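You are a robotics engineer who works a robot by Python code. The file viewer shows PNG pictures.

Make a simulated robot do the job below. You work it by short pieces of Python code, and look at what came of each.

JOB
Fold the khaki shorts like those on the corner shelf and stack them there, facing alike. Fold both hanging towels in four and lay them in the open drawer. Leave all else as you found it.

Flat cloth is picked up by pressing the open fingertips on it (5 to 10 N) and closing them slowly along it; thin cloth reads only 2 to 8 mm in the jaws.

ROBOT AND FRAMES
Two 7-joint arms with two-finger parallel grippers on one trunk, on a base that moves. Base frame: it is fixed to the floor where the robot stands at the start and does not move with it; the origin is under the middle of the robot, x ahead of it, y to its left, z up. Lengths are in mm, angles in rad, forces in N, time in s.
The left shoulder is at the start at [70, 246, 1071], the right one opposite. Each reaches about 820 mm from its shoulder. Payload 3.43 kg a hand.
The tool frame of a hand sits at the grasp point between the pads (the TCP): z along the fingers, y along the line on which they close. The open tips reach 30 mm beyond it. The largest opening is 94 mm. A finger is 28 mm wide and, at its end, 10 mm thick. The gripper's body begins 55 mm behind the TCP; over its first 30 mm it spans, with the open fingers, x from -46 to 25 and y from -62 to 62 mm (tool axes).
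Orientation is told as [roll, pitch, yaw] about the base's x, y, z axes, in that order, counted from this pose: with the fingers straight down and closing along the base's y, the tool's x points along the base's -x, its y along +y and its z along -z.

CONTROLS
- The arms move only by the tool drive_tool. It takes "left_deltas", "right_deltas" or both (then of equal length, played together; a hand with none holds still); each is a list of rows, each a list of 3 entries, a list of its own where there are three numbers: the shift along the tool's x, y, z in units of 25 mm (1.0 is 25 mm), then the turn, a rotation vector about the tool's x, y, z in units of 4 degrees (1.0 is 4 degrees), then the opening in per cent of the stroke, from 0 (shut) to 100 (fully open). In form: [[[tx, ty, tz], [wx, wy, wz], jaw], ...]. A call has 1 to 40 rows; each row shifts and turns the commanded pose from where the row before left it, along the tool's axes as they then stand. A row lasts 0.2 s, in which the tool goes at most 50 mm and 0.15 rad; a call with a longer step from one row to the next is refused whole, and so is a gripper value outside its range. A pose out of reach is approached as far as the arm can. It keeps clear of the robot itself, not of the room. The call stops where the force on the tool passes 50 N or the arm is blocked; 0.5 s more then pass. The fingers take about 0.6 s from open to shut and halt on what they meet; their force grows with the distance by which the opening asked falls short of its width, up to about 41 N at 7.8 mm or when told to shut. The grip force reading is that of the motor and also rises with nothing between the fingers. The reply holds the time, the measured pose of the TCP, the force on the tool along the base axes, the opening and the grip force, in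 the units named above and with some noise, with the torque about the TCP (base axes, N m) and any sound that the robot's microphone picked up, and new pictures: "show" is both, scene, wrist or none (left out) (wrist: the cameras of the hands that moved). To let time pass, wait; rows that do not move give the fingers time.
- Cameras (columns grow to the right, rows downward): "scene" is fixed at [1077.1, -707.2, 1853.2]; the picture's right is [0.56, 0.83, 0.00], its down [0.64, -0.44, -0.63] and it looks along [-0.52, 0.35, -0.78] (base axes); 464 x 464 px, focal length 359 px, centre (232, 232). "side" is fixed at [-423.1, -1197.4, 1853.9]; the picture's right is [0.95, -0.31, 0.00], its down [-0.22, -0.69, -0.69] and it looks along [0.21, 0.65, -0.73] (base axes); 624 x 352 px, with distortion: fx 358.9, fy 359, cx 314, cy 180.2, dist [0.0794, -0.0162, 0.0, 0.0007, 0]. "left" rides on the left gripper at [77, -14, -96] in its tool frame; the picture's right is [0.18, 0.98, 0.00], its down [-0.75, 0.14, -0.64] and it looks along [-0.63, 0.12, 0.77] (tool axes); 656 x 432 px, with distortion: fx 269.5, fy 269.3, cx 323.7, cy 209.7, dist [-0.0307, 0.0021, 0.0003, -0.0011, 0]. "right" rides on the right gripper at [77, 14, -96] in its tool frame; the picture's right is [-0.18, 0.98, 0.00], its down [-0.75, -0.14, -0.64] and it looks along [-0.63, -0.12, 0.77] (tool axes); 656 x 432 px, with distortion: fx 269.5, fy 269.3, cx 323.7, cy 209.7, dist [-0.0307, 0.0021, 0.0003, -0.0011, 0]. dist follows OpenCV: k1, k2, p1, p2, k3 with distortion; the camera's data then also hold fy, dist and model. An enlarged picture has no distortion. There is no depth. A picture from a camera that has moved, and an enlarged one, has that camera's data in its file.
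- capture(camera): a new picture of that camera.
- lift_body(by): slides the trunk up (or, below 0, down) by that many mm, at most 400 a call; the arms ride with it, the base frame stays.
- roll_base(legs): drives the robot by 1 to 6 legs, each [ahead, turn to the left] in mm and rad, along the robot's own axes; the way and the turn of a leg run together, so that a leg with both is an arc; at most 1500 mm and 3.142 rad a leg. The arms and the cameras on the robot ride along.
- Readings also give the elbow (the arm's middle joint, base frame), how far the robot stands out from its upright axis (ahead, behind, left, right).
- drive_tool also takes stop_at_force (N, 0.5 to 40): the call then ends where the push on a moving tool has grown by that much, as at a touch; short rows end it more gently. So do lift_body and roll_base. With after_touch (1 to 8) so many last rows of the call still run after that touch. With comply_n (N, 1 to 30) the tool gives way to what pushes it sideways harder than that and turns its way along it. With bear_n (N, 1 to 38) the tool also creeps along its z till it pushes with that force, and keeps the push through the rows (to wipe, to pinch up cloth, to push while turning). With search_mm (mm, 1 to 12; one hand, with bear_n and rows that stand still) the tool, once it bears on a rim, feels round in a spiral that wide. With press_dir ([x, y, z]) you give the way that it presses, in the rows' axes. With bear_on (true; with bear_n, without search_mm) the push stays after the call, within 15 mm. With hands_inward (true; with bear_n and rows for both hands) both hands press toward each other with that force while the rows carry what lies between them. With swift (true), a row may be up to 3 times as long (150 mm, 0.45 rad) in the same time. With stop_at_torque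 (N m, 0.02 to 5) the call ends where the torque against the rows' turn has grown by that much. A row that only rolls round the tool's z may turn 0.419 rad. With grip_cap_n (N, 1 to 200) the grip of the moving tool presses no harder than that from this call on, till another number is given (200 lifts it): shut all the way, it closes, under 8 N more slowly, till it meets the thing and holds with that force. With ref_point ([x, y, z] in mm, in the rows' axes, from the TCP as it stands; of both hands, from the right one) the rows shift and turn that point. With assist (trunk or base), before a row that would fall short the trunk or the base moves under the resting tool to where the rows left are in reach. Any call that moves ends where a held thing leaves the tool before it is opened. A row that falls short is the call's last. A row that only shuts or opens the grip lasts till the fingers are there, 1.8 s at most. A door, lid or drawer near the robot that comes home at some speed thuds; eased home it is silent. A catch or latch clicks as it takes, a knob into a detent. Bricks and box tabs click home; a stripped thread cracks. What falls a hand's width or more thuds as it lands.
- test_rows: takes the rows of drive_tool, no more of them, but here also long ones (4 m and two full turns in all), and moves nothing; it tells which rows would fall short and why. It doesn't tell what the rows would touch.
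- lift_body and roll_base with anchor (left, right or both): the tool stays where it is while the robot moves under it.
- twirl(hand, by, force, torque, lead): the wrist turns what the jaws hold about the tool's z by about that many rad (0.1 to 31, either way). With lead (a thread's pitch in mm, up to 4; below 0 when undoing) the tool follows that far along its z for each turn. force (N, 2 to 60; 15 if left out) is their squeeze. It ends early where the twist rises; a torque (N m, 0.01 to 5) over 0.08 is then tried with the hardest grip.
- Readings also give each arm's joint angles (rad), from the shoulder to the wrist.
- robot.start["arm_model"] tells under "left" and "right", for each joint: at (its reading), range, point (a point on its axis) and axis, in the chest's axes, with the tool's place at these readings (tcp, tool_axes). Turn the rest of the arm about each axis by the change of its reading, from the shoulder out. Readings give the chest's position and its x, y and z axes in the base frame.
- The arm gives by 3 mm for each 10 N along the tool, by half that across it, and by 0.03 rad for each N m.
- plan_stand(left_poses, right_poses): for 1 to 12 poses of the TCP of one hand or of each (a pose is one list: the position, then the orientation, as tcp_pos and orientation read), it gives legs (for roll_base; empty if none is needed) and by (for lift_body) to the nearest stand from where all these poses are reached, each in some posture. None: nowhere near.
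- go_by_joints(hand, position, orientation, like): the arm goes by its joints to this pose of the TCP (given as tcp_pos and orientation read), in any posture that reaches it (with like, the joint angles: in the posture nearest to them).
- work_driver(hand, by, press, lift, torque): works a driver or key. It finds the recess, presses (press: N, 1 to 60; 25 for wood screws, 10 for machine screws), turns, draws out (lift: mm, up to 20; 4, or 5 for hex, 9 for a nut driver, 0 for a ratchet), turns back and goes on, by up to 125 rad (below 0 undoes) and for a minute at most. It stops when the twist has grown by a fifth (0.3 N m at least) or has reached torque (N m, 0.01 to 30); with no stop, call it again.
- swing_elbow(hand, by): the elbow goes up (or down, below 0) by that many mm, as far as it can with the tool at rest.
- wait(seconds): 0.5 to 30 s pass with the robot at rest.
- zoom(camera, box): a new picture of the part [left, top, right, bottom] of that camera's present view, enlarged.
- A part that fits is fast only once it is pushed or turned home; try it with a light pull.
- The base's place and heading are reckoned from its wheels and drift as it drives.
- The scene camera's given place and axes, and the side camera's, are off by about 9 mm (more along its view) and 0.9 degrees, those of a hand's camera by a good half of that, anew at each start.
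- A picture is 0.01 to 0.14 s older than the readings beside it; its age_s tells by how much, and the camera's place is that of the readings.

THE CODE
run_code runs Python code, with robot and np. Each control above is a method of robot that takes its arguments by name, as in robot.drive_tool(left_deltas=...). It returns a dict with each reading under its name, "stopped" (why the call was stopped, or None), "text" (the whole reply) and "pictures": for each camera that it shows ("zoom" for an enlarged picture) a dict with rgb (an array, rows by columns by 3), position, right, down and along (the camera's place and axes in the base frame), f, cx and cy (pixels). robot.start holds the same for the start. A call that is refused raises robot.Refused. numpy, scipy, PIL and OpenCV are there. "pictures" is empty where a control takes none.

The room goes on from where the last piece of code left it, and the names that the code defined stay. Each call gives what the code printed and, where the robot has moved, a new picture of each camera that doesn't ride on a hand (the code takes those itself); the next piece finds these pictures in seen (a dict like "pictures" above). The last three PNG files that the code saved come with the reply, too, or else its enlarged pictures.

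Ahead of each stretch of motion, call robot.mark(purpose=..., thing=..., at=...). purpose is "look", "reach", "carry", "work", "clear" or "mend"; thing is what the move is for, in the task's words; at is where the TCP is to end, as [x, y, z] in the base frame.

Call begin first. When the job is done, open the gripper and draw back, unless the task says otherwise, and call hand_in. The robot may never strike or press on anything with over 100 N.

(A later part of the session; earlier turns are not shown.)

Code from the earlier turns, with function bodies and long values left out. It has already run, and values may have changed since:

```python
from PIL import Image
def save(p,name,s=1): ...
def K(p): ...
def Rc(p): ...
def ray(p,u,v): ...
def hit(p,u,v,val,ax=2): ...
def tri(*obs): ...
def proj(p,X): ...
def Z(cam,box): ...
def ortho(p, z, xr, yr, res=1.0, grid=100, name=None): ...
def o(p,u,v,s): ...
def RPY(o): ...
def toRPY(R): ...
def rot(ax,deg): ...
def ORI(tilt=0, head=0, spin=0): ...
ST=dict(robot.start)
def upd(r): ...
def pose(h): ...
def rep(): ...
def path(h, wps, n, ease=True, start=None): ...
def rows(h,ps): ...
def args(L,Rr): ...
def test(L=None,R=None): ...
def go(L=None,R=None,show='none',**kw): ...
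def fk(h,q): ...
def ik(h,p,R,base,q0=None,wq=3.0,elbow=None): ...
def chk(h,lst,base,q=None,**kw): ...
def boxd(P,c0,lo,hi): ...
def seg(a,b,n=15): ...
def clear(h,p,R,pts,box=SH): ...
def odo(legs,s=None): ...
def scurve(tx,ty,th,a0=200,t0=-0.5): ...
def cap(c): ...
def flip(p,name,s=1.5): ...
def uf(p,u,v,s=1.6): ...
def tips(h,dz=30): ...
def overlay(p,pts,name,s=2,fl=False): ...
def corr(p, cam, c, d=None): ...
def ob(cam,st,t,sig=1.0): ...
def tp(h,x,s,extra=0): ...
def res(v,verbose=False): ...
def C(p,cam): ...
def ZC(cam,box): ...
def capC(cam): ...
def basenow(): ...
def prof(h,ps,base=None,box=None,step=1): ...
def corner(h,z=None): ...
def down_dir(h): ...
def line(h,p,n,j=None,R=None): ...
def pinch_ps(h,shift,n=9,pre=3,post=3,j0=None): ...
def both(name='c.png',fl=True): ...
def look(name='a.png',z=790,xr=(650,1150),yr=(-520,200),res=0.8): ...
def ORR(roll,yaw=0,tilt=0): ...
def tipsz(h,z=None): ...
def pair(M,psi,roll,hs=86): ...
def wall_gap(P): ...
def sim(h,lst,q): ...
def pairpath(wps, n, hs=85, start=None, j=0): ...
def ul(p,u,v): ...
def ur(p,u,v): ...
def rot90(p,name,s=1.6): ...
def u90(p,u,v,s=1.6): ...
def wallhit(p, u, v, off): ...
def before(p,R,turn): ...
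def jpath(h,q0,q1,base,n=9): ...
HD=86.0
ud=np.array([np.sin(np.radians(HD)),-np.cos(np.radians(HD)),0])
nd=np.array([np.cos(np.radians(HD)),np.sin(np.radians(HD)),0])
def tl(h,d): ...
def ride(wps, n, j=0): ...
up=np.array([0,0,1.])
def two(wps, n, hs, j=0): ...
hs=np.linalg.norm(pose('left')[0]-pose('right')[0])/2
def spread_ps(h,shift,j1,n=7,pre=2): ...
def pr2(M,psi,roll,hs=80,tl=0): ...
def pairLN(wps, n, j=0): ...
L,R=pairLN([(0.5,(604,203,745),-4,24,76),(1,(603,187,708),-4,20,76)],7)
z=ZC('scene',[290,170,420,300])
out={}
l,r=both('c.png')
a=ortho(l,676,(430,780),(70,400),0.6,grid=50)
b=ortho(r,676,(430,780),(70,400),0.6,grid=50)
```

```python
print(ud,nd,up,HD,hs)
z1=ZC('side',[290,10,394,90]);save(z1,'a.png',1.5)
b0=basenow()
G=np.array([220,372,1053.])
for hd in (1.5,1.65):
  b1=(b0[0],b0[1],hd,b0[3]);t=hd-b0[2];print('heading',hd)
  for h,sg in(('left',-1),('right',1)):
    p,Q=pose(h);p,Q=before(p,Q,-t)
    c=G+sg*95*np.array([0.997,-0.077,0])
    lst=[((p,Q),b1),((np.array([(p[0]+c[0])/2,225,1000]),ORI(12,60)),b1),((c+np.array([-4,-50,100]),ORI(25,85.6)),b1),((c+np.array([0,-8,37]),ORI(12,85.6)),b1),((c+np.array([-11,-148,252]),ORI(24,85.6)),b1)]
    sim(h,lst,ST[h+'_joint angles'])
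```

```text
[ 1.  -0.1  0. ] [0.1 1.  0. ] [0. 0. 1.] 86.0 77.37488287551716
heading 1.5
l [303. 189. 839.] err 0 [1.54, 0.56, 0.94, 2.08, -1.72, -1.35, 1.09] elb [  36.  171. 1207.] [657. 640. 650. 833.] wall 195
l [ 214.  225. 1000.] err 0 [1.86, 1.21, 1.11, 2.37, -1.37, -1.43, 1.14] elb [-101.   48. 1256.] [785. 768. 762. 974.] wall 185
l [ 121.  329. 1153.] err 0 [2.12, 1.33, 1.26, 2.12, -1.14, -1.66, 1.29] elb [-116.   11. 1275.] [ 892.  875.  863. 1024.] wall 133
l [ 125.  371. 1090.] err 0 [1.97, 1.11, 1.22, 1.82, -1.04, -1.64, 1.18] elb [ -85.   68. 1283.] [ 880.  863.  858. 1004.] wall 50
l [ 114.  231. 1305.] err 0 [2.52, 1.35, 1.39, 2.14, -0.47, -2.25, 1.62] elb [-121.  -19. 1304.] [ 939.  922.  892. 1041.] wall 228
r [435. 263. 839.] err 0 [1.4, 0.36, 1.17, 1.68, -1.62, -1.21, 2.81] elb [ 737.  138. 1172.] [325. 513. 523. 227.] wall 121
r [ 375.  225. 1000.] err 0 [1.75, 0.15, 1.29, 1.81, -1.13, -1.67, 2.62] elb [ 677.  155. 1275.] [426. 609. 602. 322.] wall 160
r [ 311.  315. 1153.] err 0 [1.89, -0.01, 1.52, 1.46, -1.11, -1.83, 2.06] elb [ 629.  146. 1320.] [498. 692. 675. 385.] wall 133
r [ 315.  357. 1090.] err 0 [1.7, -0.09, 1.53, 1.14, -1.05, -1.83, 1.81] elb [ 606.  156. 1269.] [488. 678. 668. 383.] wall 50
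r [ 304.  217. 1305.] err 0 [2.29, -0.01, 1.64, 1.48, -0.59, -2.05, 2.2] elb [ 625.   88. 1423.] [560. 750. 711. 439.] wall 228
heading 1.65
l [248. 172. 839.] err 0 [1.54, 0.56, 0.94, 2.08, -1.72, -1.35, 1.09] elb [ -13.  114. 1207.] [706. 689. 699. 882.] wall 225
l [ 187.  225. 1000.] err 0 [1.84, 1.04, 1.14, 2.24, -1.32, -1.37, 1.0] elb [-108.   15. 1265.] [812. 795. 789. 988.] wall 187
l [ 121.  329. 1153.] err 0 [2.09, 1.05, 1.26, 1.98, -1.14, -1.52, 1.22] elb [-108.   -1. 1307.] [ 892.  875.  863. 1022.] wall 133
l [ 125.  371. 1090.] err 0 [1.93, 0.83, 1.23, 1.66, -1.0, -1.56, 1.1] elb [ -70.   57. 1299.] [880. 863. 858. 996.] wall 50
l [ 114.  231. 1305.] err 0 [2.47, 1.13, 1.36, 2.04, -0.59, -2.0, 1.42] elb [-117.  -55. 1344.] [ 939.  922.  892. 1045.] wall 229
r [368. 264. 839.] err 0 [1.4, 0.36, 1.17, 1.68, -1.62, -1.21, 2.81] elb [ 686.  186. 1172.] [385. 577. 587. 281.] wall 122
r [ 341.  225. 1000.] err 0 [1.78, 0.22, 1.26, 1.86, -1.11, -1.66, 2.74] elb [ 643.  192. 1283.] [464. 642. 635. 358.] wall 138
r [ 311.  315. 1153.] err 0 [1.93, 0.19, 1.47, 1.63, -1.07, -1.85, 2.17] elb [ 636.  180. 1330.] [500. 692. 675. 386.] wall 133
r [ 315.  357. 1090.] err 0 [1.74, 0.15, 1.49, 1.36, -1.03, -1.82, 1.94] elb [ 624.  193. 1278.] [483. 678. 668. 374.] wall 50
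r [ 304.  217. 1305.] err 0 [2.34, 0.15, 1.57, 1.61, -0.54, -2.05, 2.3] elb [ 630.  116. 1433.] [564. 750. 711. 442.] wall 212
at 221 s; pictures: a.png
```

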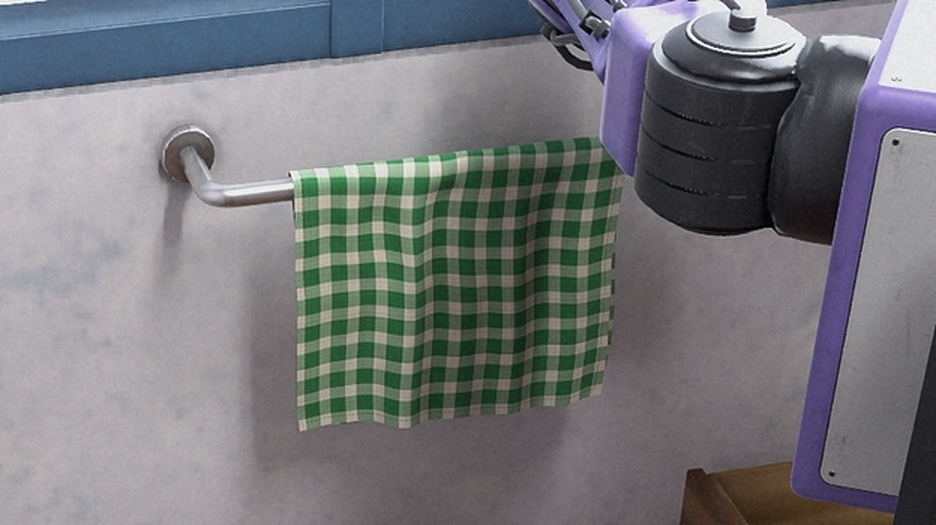

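```python
robot.mark(purpose='reach',thing='green towel',at=[216,322,1153])
r=upd(robot.roll_base(legs=[[0,0.725]]));rep()
ud=np.array([np.cos(np.radians(-4.4)),np.sin(np.radians(-4.4)),0]);nd=np.array([-ud[1],ud[0],0])
out={}
for h,sg in(('left',-1),('right',1)):
    p,Q=pose(h);c=G+sg*95*ud
    out[h]=path(h,[(0.55,np.array([0.35*p[0]+0.65*c[0]-4,0.5*p[1]+125,1060]),ORI(14,70),47),(1,c-50*nd+100*up,ORI(25,85.6),47)],15)
r=test(out['left'],out['right'])
for h in out: sim(h,[((p,Q),basenow()) for p,Q,j in out[h][2::3]],ST[h+'_joint angles'])
```

```text
left [245.6 170.4 838.7] [10.1  0.  38. ] gap 43.6 gf 0.2 F [0.4 0.5 0. ] elb [-15.0, 111.0, 1207.0] q [1.54, 0.56, 0.94, 2.08, -1.72, -1.35, 1.09]
right [365.8 263.9 838.3] [ 9.7  0.1 37.8] gap 43.6 gf 0.1 F [-0.6 -0.4 -0.9] elb [683.0, 188.0, 1172.0] q [1.4, 0.36, 1.17, 1.69, -1.62, -1.21, 2.81]
base [394.6, -180.2, 1.653] chest [391.7, -182.9, 1231.6] stopped None t 223.8
left_deltas max step 37.3 mm 5.0 deg
right_deltas max step 35.6 mm 5.0 deg
every row is in reach
l [220. 174. 911.] err 0 [1.72, 0.78, 0.98, 2.26, -1.6, -1.38, 1.13] elb [ -63.   74. 1248.] [742. 725. 735. 931.] wall 228
l [ 184.  192. 1008.] err 0 [1.93, 1.05, 1.08, 2.36, -1.33, -1.45, 1.14] elb [-111.    6. 1276.] [799. 782. 785. 985.] wall 221
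l [ 156.  220. 1078.] err 0 [2.06, 1.18, 1.16, 2.32, -1.15, -1.52, 1.18] elb [-126.  -31. 1285.] [ 847.  830.  818. 1014.] wall 209
l [ 133.  279. 1130.] err 0 [2.12, 1.13, 1.21, 2.14, -1.11, -1.54, 1.21] elb [-119.  -22. 1301.] [ 878.  861.  847. 1022.] wall 171
l [ 121.  329. 1153.] err 0 [2.11, 1.04, 1.23, 1.98, -1.14, -1.51, 1.21] elb [-107.   -2. 1311.] [ 892.  875.  863. 1022.] wall 133
r [354. 260. 911.] err 0 [1.55, 0.33, 1.22, 1.77, -1.43, -1.39, 2.76] elb [ 676.  194. 1216.] [409. 599. 609. 303.] wall 120
r [ 338.  257. 1007.] err 0 [1.74, 0.27, 1.3, 1.8, -1.16, -1.62, 2.63] elb [ 657.  194. 1273.] [450. 636. 637. 342.] wall 126
r [ 325.  259. 1078.] err 0 [1.87, 0.21, 1.38, 1.77, -1.01, -1.79, 2.49] elb [ 641.  186. 1312.] [483. 667. 652. 373.] wall 136
r [ 316.  287. 1130.] err 0 [1.92, 0.2, 1.44, 1.7, -1.02, -1.85, 2.32] elb [ 638.  181. 1328.] [497. 685. 666. 383.] wall 138
r [ 311.  315. 1153.] err 0 [1.92, 0.2, 1.48, 1.63, -1.07, -1.86, 2.18] elb [ 636.  181. 1328.] [499. 691. 674. 385.] wall 132
at 224 s; pictures: scene, side
```

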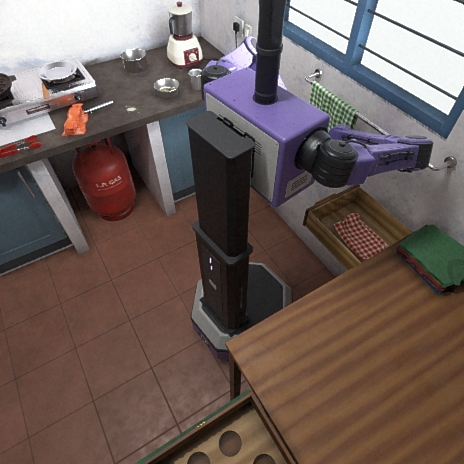

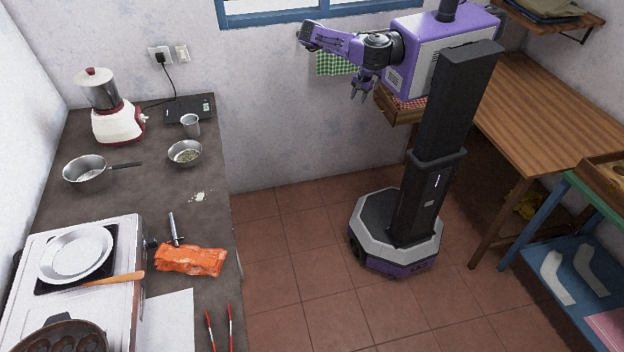

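```python
z=ZC('scene',[300,175,410,285]);save(z,'b.png',1.8)
go(out['left'],out['right']);rep()
l,r=both('c.png')
```

```text
left [ 120.8  329.6 1153.2] [ -0.3 -24.9  85.6] gap 43.6 gf 0.1 F [ 0.2  0.7 -0.2] elb [-106.0, -3.0, 1315.0] q [2.14, 1.03, 1.2, 1.97, -1.13, -1.49, 1.2]
right [ 310.2  314.5 1153.6] [ -0.1 -25.2  85.6] gap 43.6 gf 0.0 F [ 0.   0.1 -0.2] elb [636.0, 182.0, 1329.0] q [1.92, 0.2, 1.48, 1.64, -1.07, -1.87, 2.19]
base [394.6, -180.2, 1.653] chest [391.0, -183.1, 1231.9] stopped None t 227.4
at 227 s; pictures: scene, side, b.png, c.png
```

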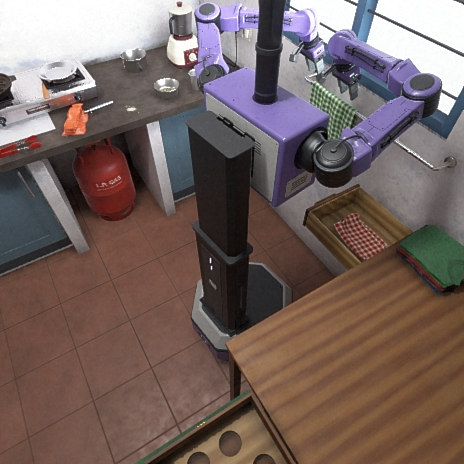

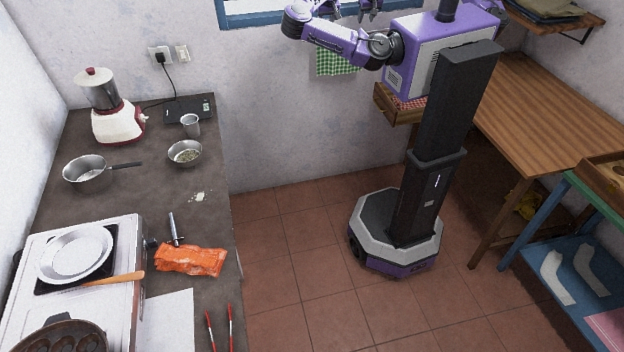

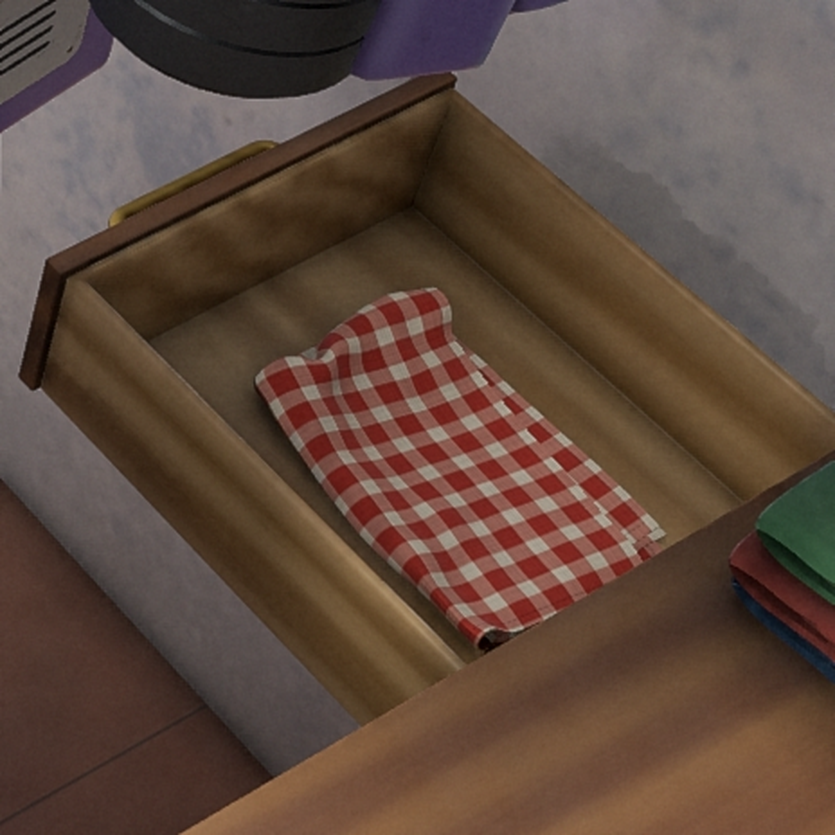

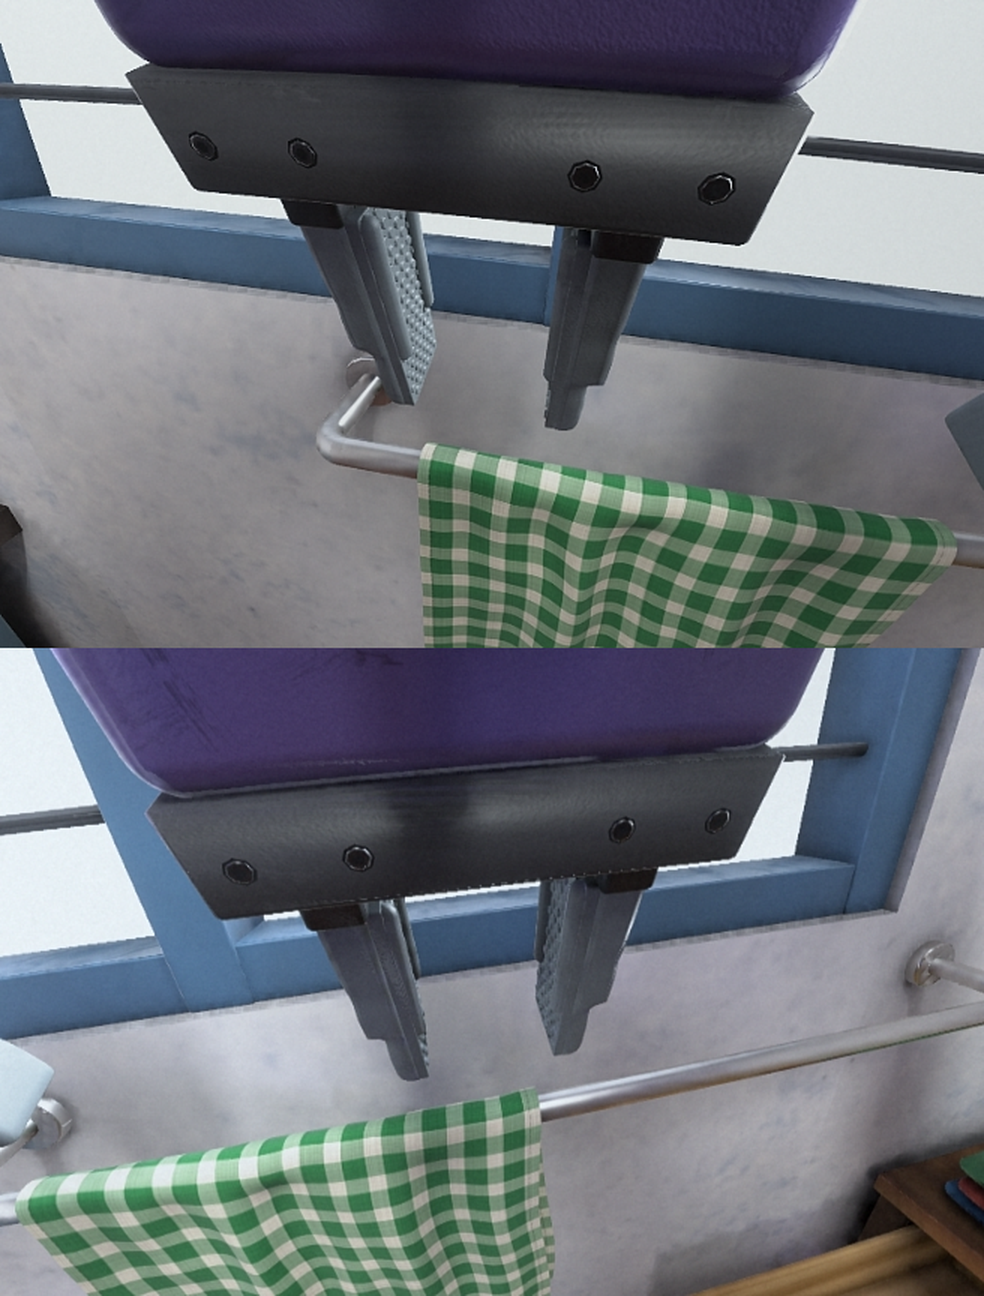

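```python
A=tri(ul(l,418,462),ur(r,16,1207));B=tri(ul(l,956,549),ur(r,541,1107));print(A,B)
At=tri(ul(l,425,444),ur(r,24,1183));Bt=tri(ul(l,945,521),ur(r,533,1089));print(At,Bt)
for u,v in((380,456),(980,551)):
    print('L rail',[hit(*ul(l,u,v),z).round().tolist() for z in (1050,1053,1056)])
for u,v in((560,1104),(900,1031),(6,1210)):
    print('R rail',[hit(*ur(r,u,v),z).round().tolist() for z in (1050,1053,1056)])
z=ZC('scene',[280,50,400,170]);save(z,'b.png',1.6)
```

```text
(array([  85.9,  374.9, 1053.3]), [0.4, 0.4]) (array([ 340.5,  358.6, 1055.6]), [0.1, 0.1])
(array([  87.8,  382.1, 1059.9]), [0.0, 0.0]) (array([ 339.1,  367. , 1062.5]), [0.8, 0.8])
L rail [[64.0, 380.0, 1050.0], [65.0, 376.0, 1053.0], [67.0, 373.0, 1056.0]]
L rail [[360.0, 364.0, 1050.0], [356.0, 361.0, 1053.0], [351.0, 358.0, 1056.0]]
R rail [[353.0, 363.0, 1050.0], [352.0, 360.0, 1053.0], [351.0, 357.0, 1056.0]]
R rail [[584.0, 351.0, 1050.0], [579.0, 348.0, 1053.0], [573.0, 345.0, 1056.0]]
R rail [[78.0, 377.0, 1050.0], [82.0, 374.0, 1053.0], [86.0, 371.0, 1056.0]]
at 227 s; pictures: b.png
```

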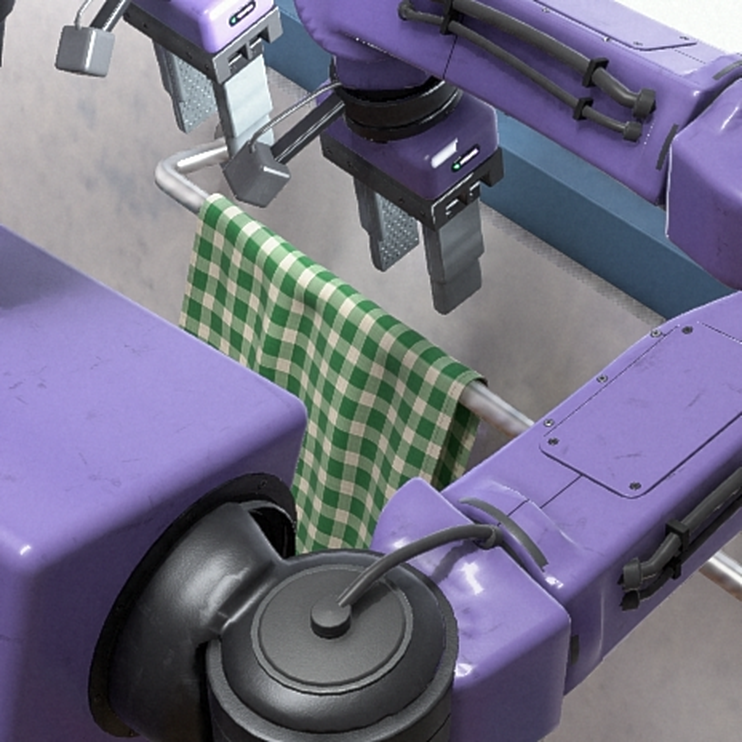

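```python
HD=86.5;ud=np.array([np.cos(np.radians(HD-90)),np.sin(np.radians(HD-90)),0]);nd=np.array([-ud[1],ud[0],0])
Rg=ORI(12,HD);EL=np.array([87,376.5,1053.]);ER=np.array([340,361,1053.5])
TL=EL+31*ud-40*Rg[:,2];TR=ER-31*ud-40*Rg[:,2];print(TL,TR)
robot.mark(purpose='reach',thing='green towel',at=((TL+TR)/2).round().tolist())
L=path('left',[(0.6,TL-22*Rg[:,2]-3*nd,ORI(14,HD),47),(1,TL,Rg,47)],8)
R=path('right',[(0.6,TR-22*Rg[:,2]-3*nd,ORI(14,HD),47),(1,TR,Rg,47)],8)
go(L,R);rep()
l,r=both('c.png');z=ZC('scene',[280,50,400,170]);save(z,'b.png',1.6)
```

```text
[ 117.4  366.3 1092.1] [ 308.6  354.6 1092.6]
left [ 117.1  366.1 1091.8] [  0.4 -12.3  86.4] gap 43.6 gf 0.0 F [-0.1  0.3  0.1] elb [-71.0, 49.0, 1313.0] q [2.01, 0.83, 1.13, 1.68, -0.98, -1.51, 1.09]
right [ 308.7  354.7 1092.3] [  0.2 -12.1  86.4] gap 43.6 gf 0.0 F [-0.5 -0.1 -0.5] elb [620.0, 194.0, 1280.0] q [1.75, 0.15, 1.49, 1.36, -1.03, -1.81, 1.93]
base [394.6, -180.2, 1.653] chest [391.1, -183.1, 1231.8] stopped None t 229.5
at 230 s; pictures: scene, side, c.png, b.png
```

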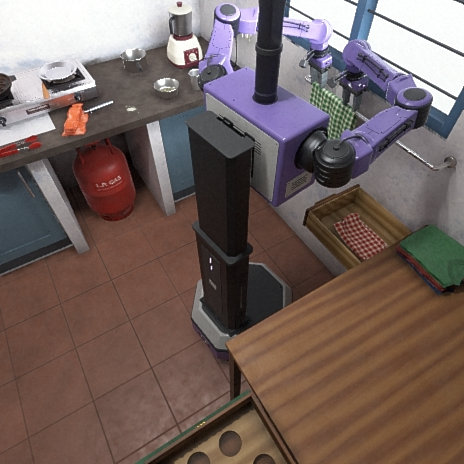

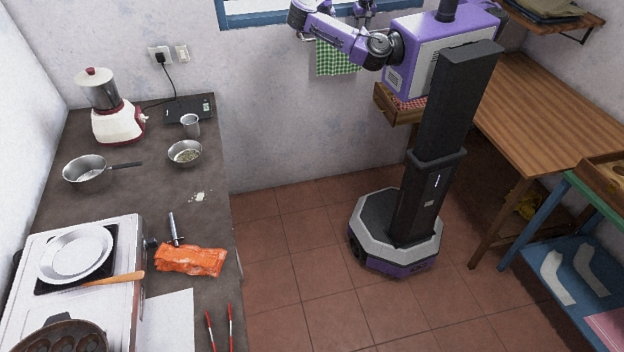

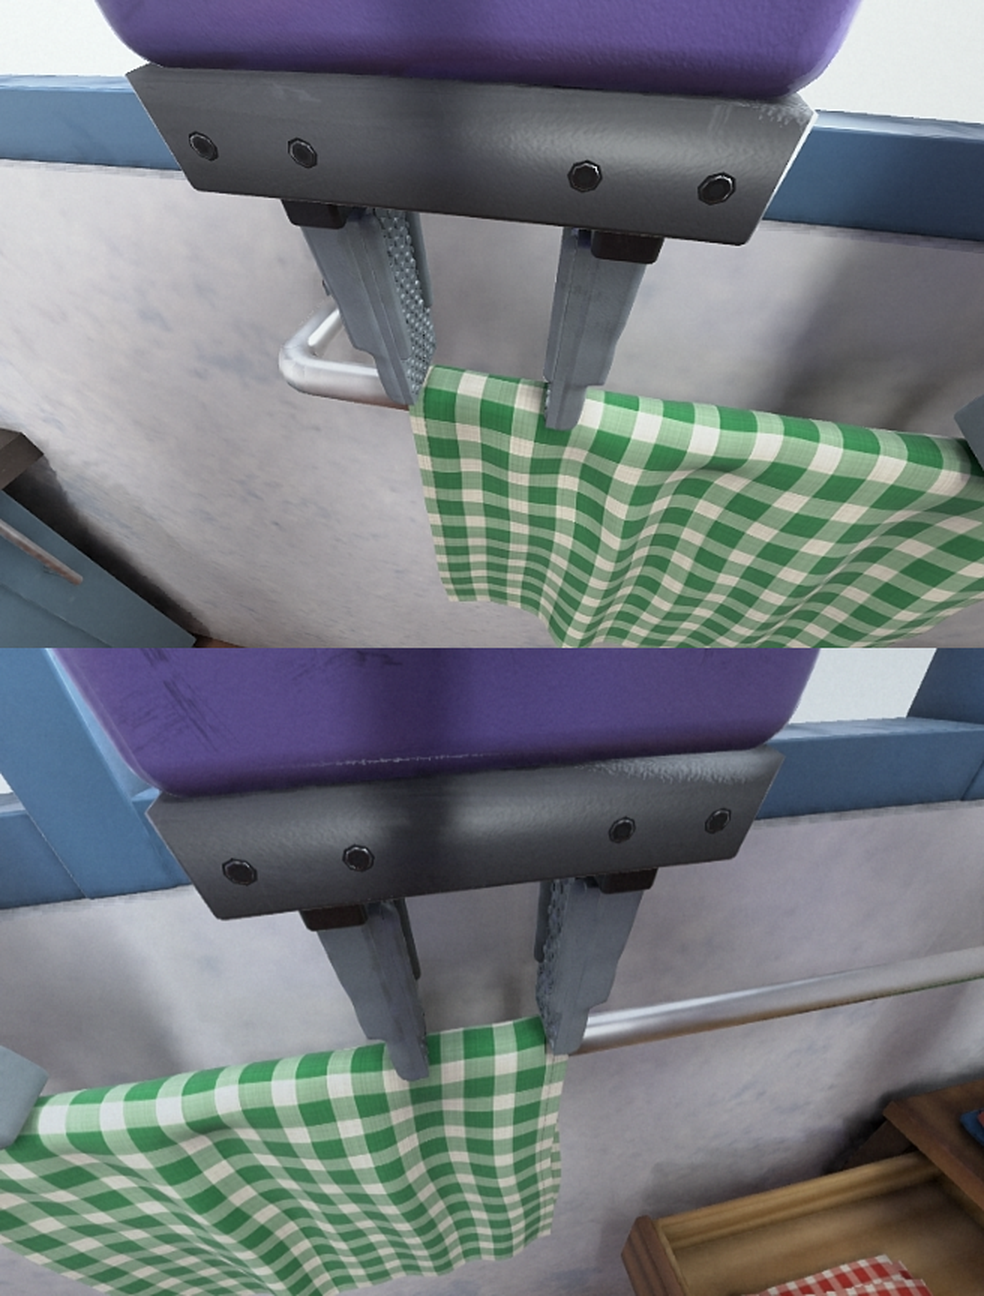

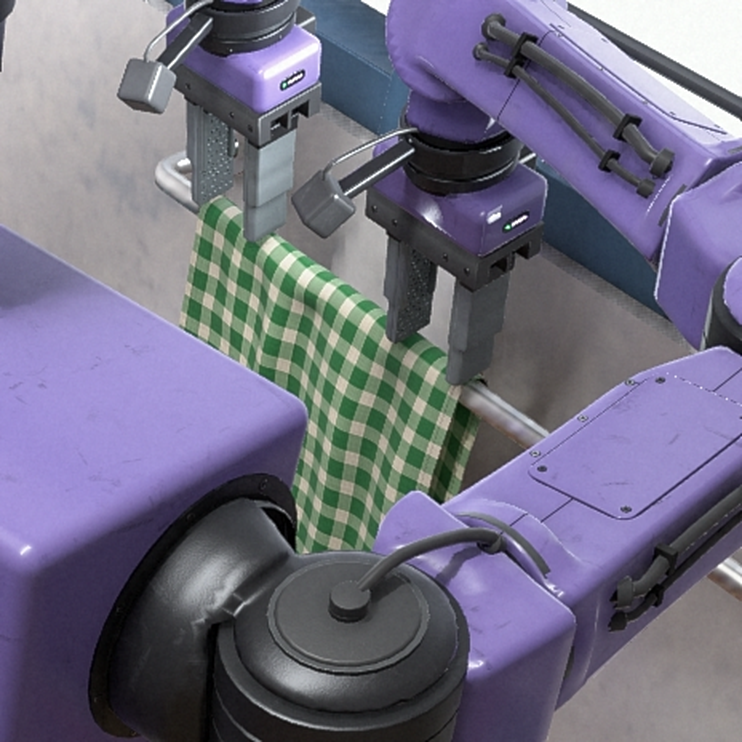

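```python
def hitpl(p,u,v,P0,n):
    o_,d=ray(p,u,v);return o_+d*((P0-o_)@n)/(d@n)
for h,p,f,pts in(('left',l,ul,[(411,412),(415,440),(420,470)]),('right',r,ur,[(567,1058),(565,1080),(561,1110)])):
    T=pose(h)[0]
    for u,v in pts:
        X=hitpl(*f(p,u,v),EL-9*nd,nd);print(h,X.round(),'edge from TCP along rail',round((X-T)@ud,1))
zl=ZC('left',[300,120,440,220]);zr=ZC('right',[230,110,370,210])
Image.fromarray(np.vstack([zl['rgb'][::-1,::-1],zr['rgb'][::-1,::-1]])).save('a.png')
```

```text
left [  88.  367. 1050.] edge from TCP along rail -28.7
left [  88.  367. 1033.] edge from TCP along rail -28.8
left [  88.  367. 1012.] edge from TCP along rail -28.7
right [ 337.  352. 1052.] edge from TCP along rail 28.3
right [ 337.  352. 1038.] edge from TCP along rail 28.4
right [ 337.  352. 1018.] edge from TCP along rail 27.9
at 230 s; pictures: a.png
```

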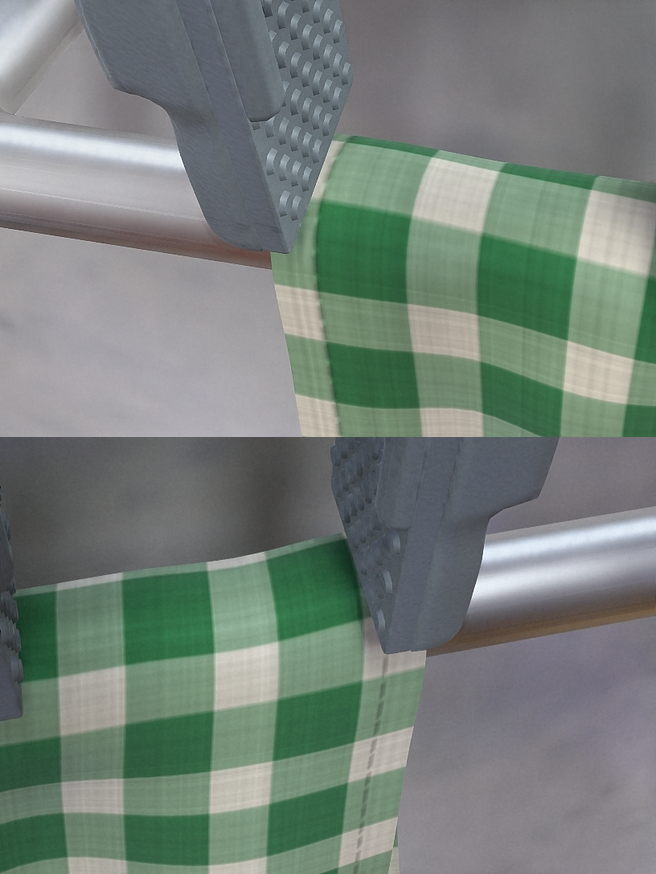

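```python
robot.mark(purpose='reach',thing='green towel',at=[213,360,1089])
L=[(p+4.5*ud,Q,j) for p,Q,j in pinch_ps('left',17*ud,n=7,pre=5)]
R=[(p-2*ud,Q,j) for p,Q,j in pinch_ps('right',-17*ud,n=7,pre=5)]
go(L,R,bear_n=6);rep()
l,r=both('c.png');z=ZC('scene',[280,50,400,170]);save(z,'b.png',1.6)
```

```text
left [ 139.   364.5 1088.3] [  0.1 -12.5  86.6] gap 2.6 gf 40.9 F [-1.1 -0.5  6.9] elb [-62.0, 58.0, 1316.0] q [2.01, 0.78, 1.12, 1.68, -0.99, -1.48, 1.13]
right [ 290.4  355.1 1088.2] [  0.1 -12.3  86.3] gap 2.6 gf 41.1 F [ 0.9 -0.4  5.5] elb [600.0, 193.0, 1280.0] q [1.75, 0.08, 1.47, 1.29, -1.03, -1.79, 1.92]
base [394.6, -180.2, 1.653] chest [391.6, -185.0, 1231.8] stopped None t 232.8
at 235 s; pictures: scene, side, c.png, b.png
```

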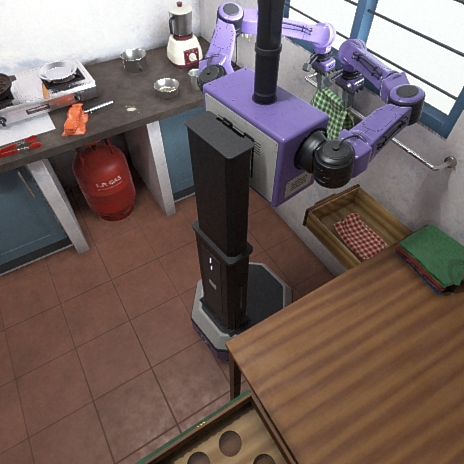

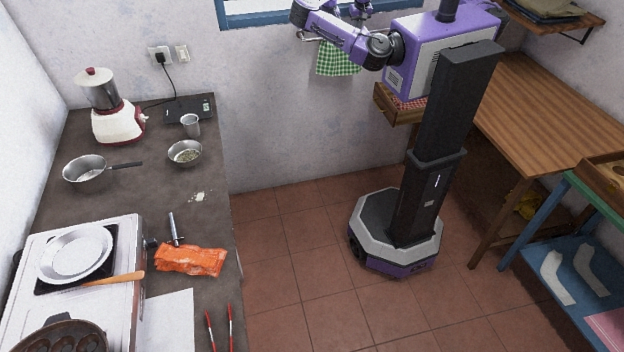

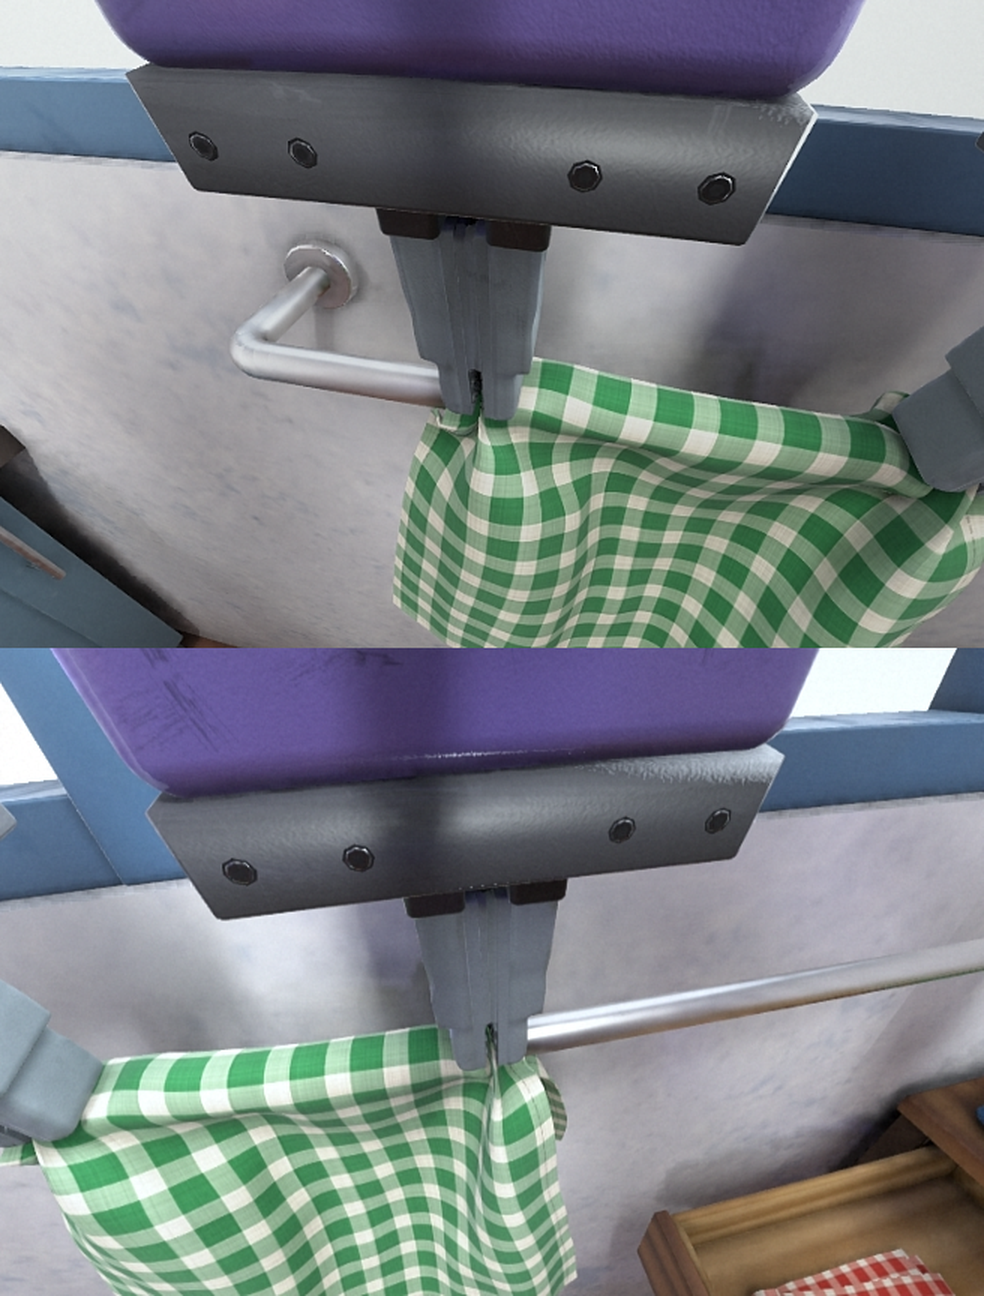

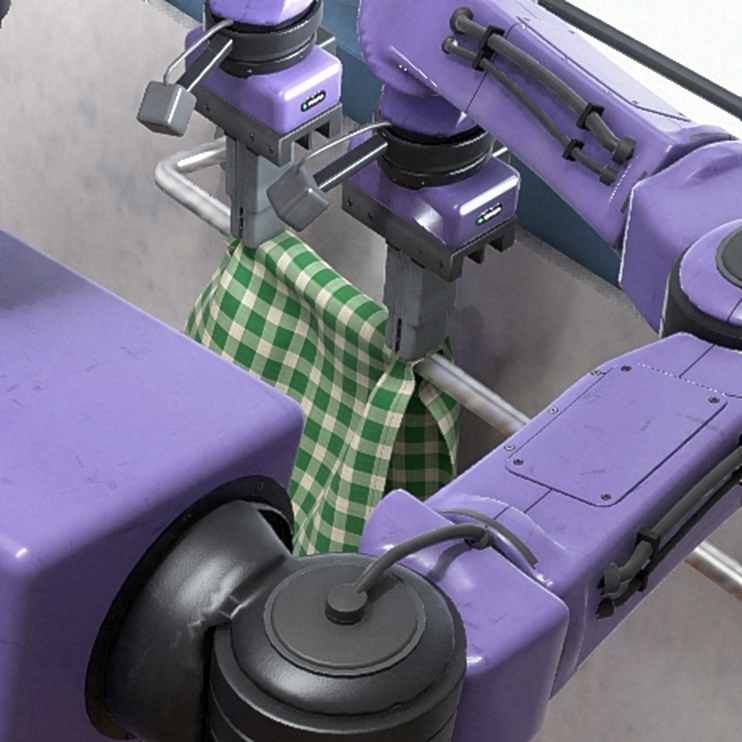

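```python
L,R=ride([(0.24,-10*nd+80*up,0,2),(0.54,-60*nd+180*up,0,8),(0.75,-118*nd+215*up+15*ud,0,11),(1,-140*nd+215*up+130*ud,0,12)],17)
r=test(L,R)
for h,ps in(('left',L),('right',R)):
    q=sim(h,[((p,Q),basenow()) for p,Q,j in ps[1::3]],ST[h+'_joint angles'])
    _,_,pts=ik(h,ps[-1][0],ps[-1][1],basenow(),q);print('radius',np.linalg.norm(pts[:,:2]-np.array(basenow()[:2]),axis=1).round(),pts[:,2].round())
```

```text
left_deltas max step 35.6 mm 1.5 deg
right_deltas max step 35.6 mm 1.5 deg
every row is in reach
l [ 139.  364. 1110.] err 0 [2.05, 0.79, 1.13, 1.68, -0.94, -1.52, 1.13] elb [ -62.   52. 1324.] [869. 852. 844. 990.] wall 59
l [ 138.  353. 1177.] err 0 [2.18, 0.81, 1.16, 1.7, -0.83, -1.64, 1.17] elb [ -65.   35. 1348.] [ 885.  868.  851. 1000.] wall 77
l [ 136.  320. 1249.] err 0 [2.34, 0.88, 1.2, 1.78, -0.74, -1.75, 1.24] elb [ -77.    3. 1367.] [ 906.  889.  864. 1015.] wall 123
l [ 140.  266. 1296.] err 0 [2.5, 0.97, 1.22, 1.93, -0.64, -1.85, 1.36] elb [ -91.  -34. 1376.] [ 914.  897.  867. 1026.] wall 187
l [ 184.  227. 1303.] err 0 [2.58, 0.93, 1.25, 2.04, -0.59, -1.83, 1.5] elb [ -83.  -42. 1393.] [ 873.  856.  824. 1009.] wall 228
l [ 260.  217. 1303.] err 0 [2.59, 0.71, 1.29, 2.02, -0.57, -1.74, 1.63] elb [ -38.  -18. 1429.] [803. 786. 751. 962.] wall 233
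radius [190. 256. 321. 461. 412. 351. 371.] [1232. 1232. 1288. 1429. 1459. 1476. 1426.]
r [ 290.  354. 1110.] err 0 [1.78, 0.07, 1.48, 1.28, -0.98, -1.83, 1.92] elb [ 600.  188. 1291.] [511. 705. 693. 400.] wall 56
r [ 290.  343. 1177.] err 0 [1.91, 0.07, 1.52, 1.28, -0.86, -1.93, 1.98] elb [ 600.  178. 1327.] [528. 724. 701. 416.] wall 74
r [ 287.  311. 1249.] err 0 [2.08, 0.07, 1.55, 1.34, -0.74, -2.02, 2.08] elb [ 602.  158. 1372.] [552. 749. 717. 435.] wall 120
r [ 291.  257. 1296.] err 0 [2.23, 0.11, 1.57, 1.47, -0.61, -2.07, 2.2] elb [ 614.  133. 1411.] [567. 759. 722. 445.] wall 184
r [ 335.  218. 1303.] err 0 [2.32, 0.27, 1.58, 1.72, -0.55, -2.07, 2.29] elb [ 662.  119. 1427.] [534. 721. 680. 413.] wall 207
r [ 412.  207. 1303.] err 0 [2.34, 0.53, 1.59, 1.95, -0.51, -2.09, 2.28] elb [ 736.  103. 1417.] [468. 654. 608. 349.] wall 216
radius [190. 256. 315. 449. 394. 315. 337.] [1232. 1232. 1284. 1417. 1450. 1476. 1426.]
at 236 s; pictures: scene, side
```

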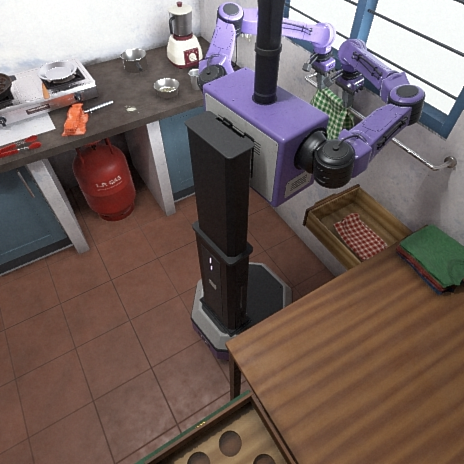

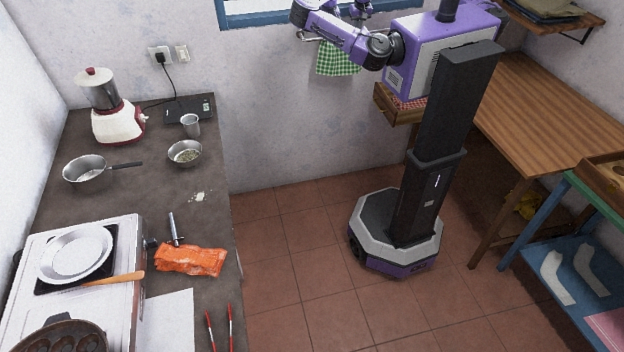

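```python
robot.mark(purpose='carry',thing='green towel',at=[336,212,1303])
go(L,R);rep()
l,r=both('c.png');z=ZC('scene',[250,20,400,170]);save(z,'b.png',1.4);z=ZC('side',[290,0,420,100]);save(z,'a.png',1.4)
c0=np.array(ST['chest position'])[:2]
print([round(float(np.linalg.norm(np.array(ST[h+'_elbow'])[:2]-c0))) for h in('left','right')])
```

```text
left [ 259.9  220.1 1300.6] [  0.  -24.   86.6] gap 2.6 gf 40.5 F [-0.1  1.1 -0.5] elb [-37.0, -14.0, 1429.0] q [2.58, 0.71, 1.29, 2.01, -0.57, -1.74, 1.62]
right [ 410.9  211.6 1300.5] [ -0.1 -23.8  86.7] gap 2.6 gf 41.1 F [-0.3 -0.3 -0.8] elb [736.0, 110.0, 1413.0] q [2.32, 0.53, 1.6, 1.95, -0.51, -2.11, 2.29]
base [394.6, -180.2, 1.653] chest [390.9, -183.0, 1232.1] stopped None t 239.6
[460, 453]
at 241 s; pictures: scene, side, c.png, b.png, a.png
```

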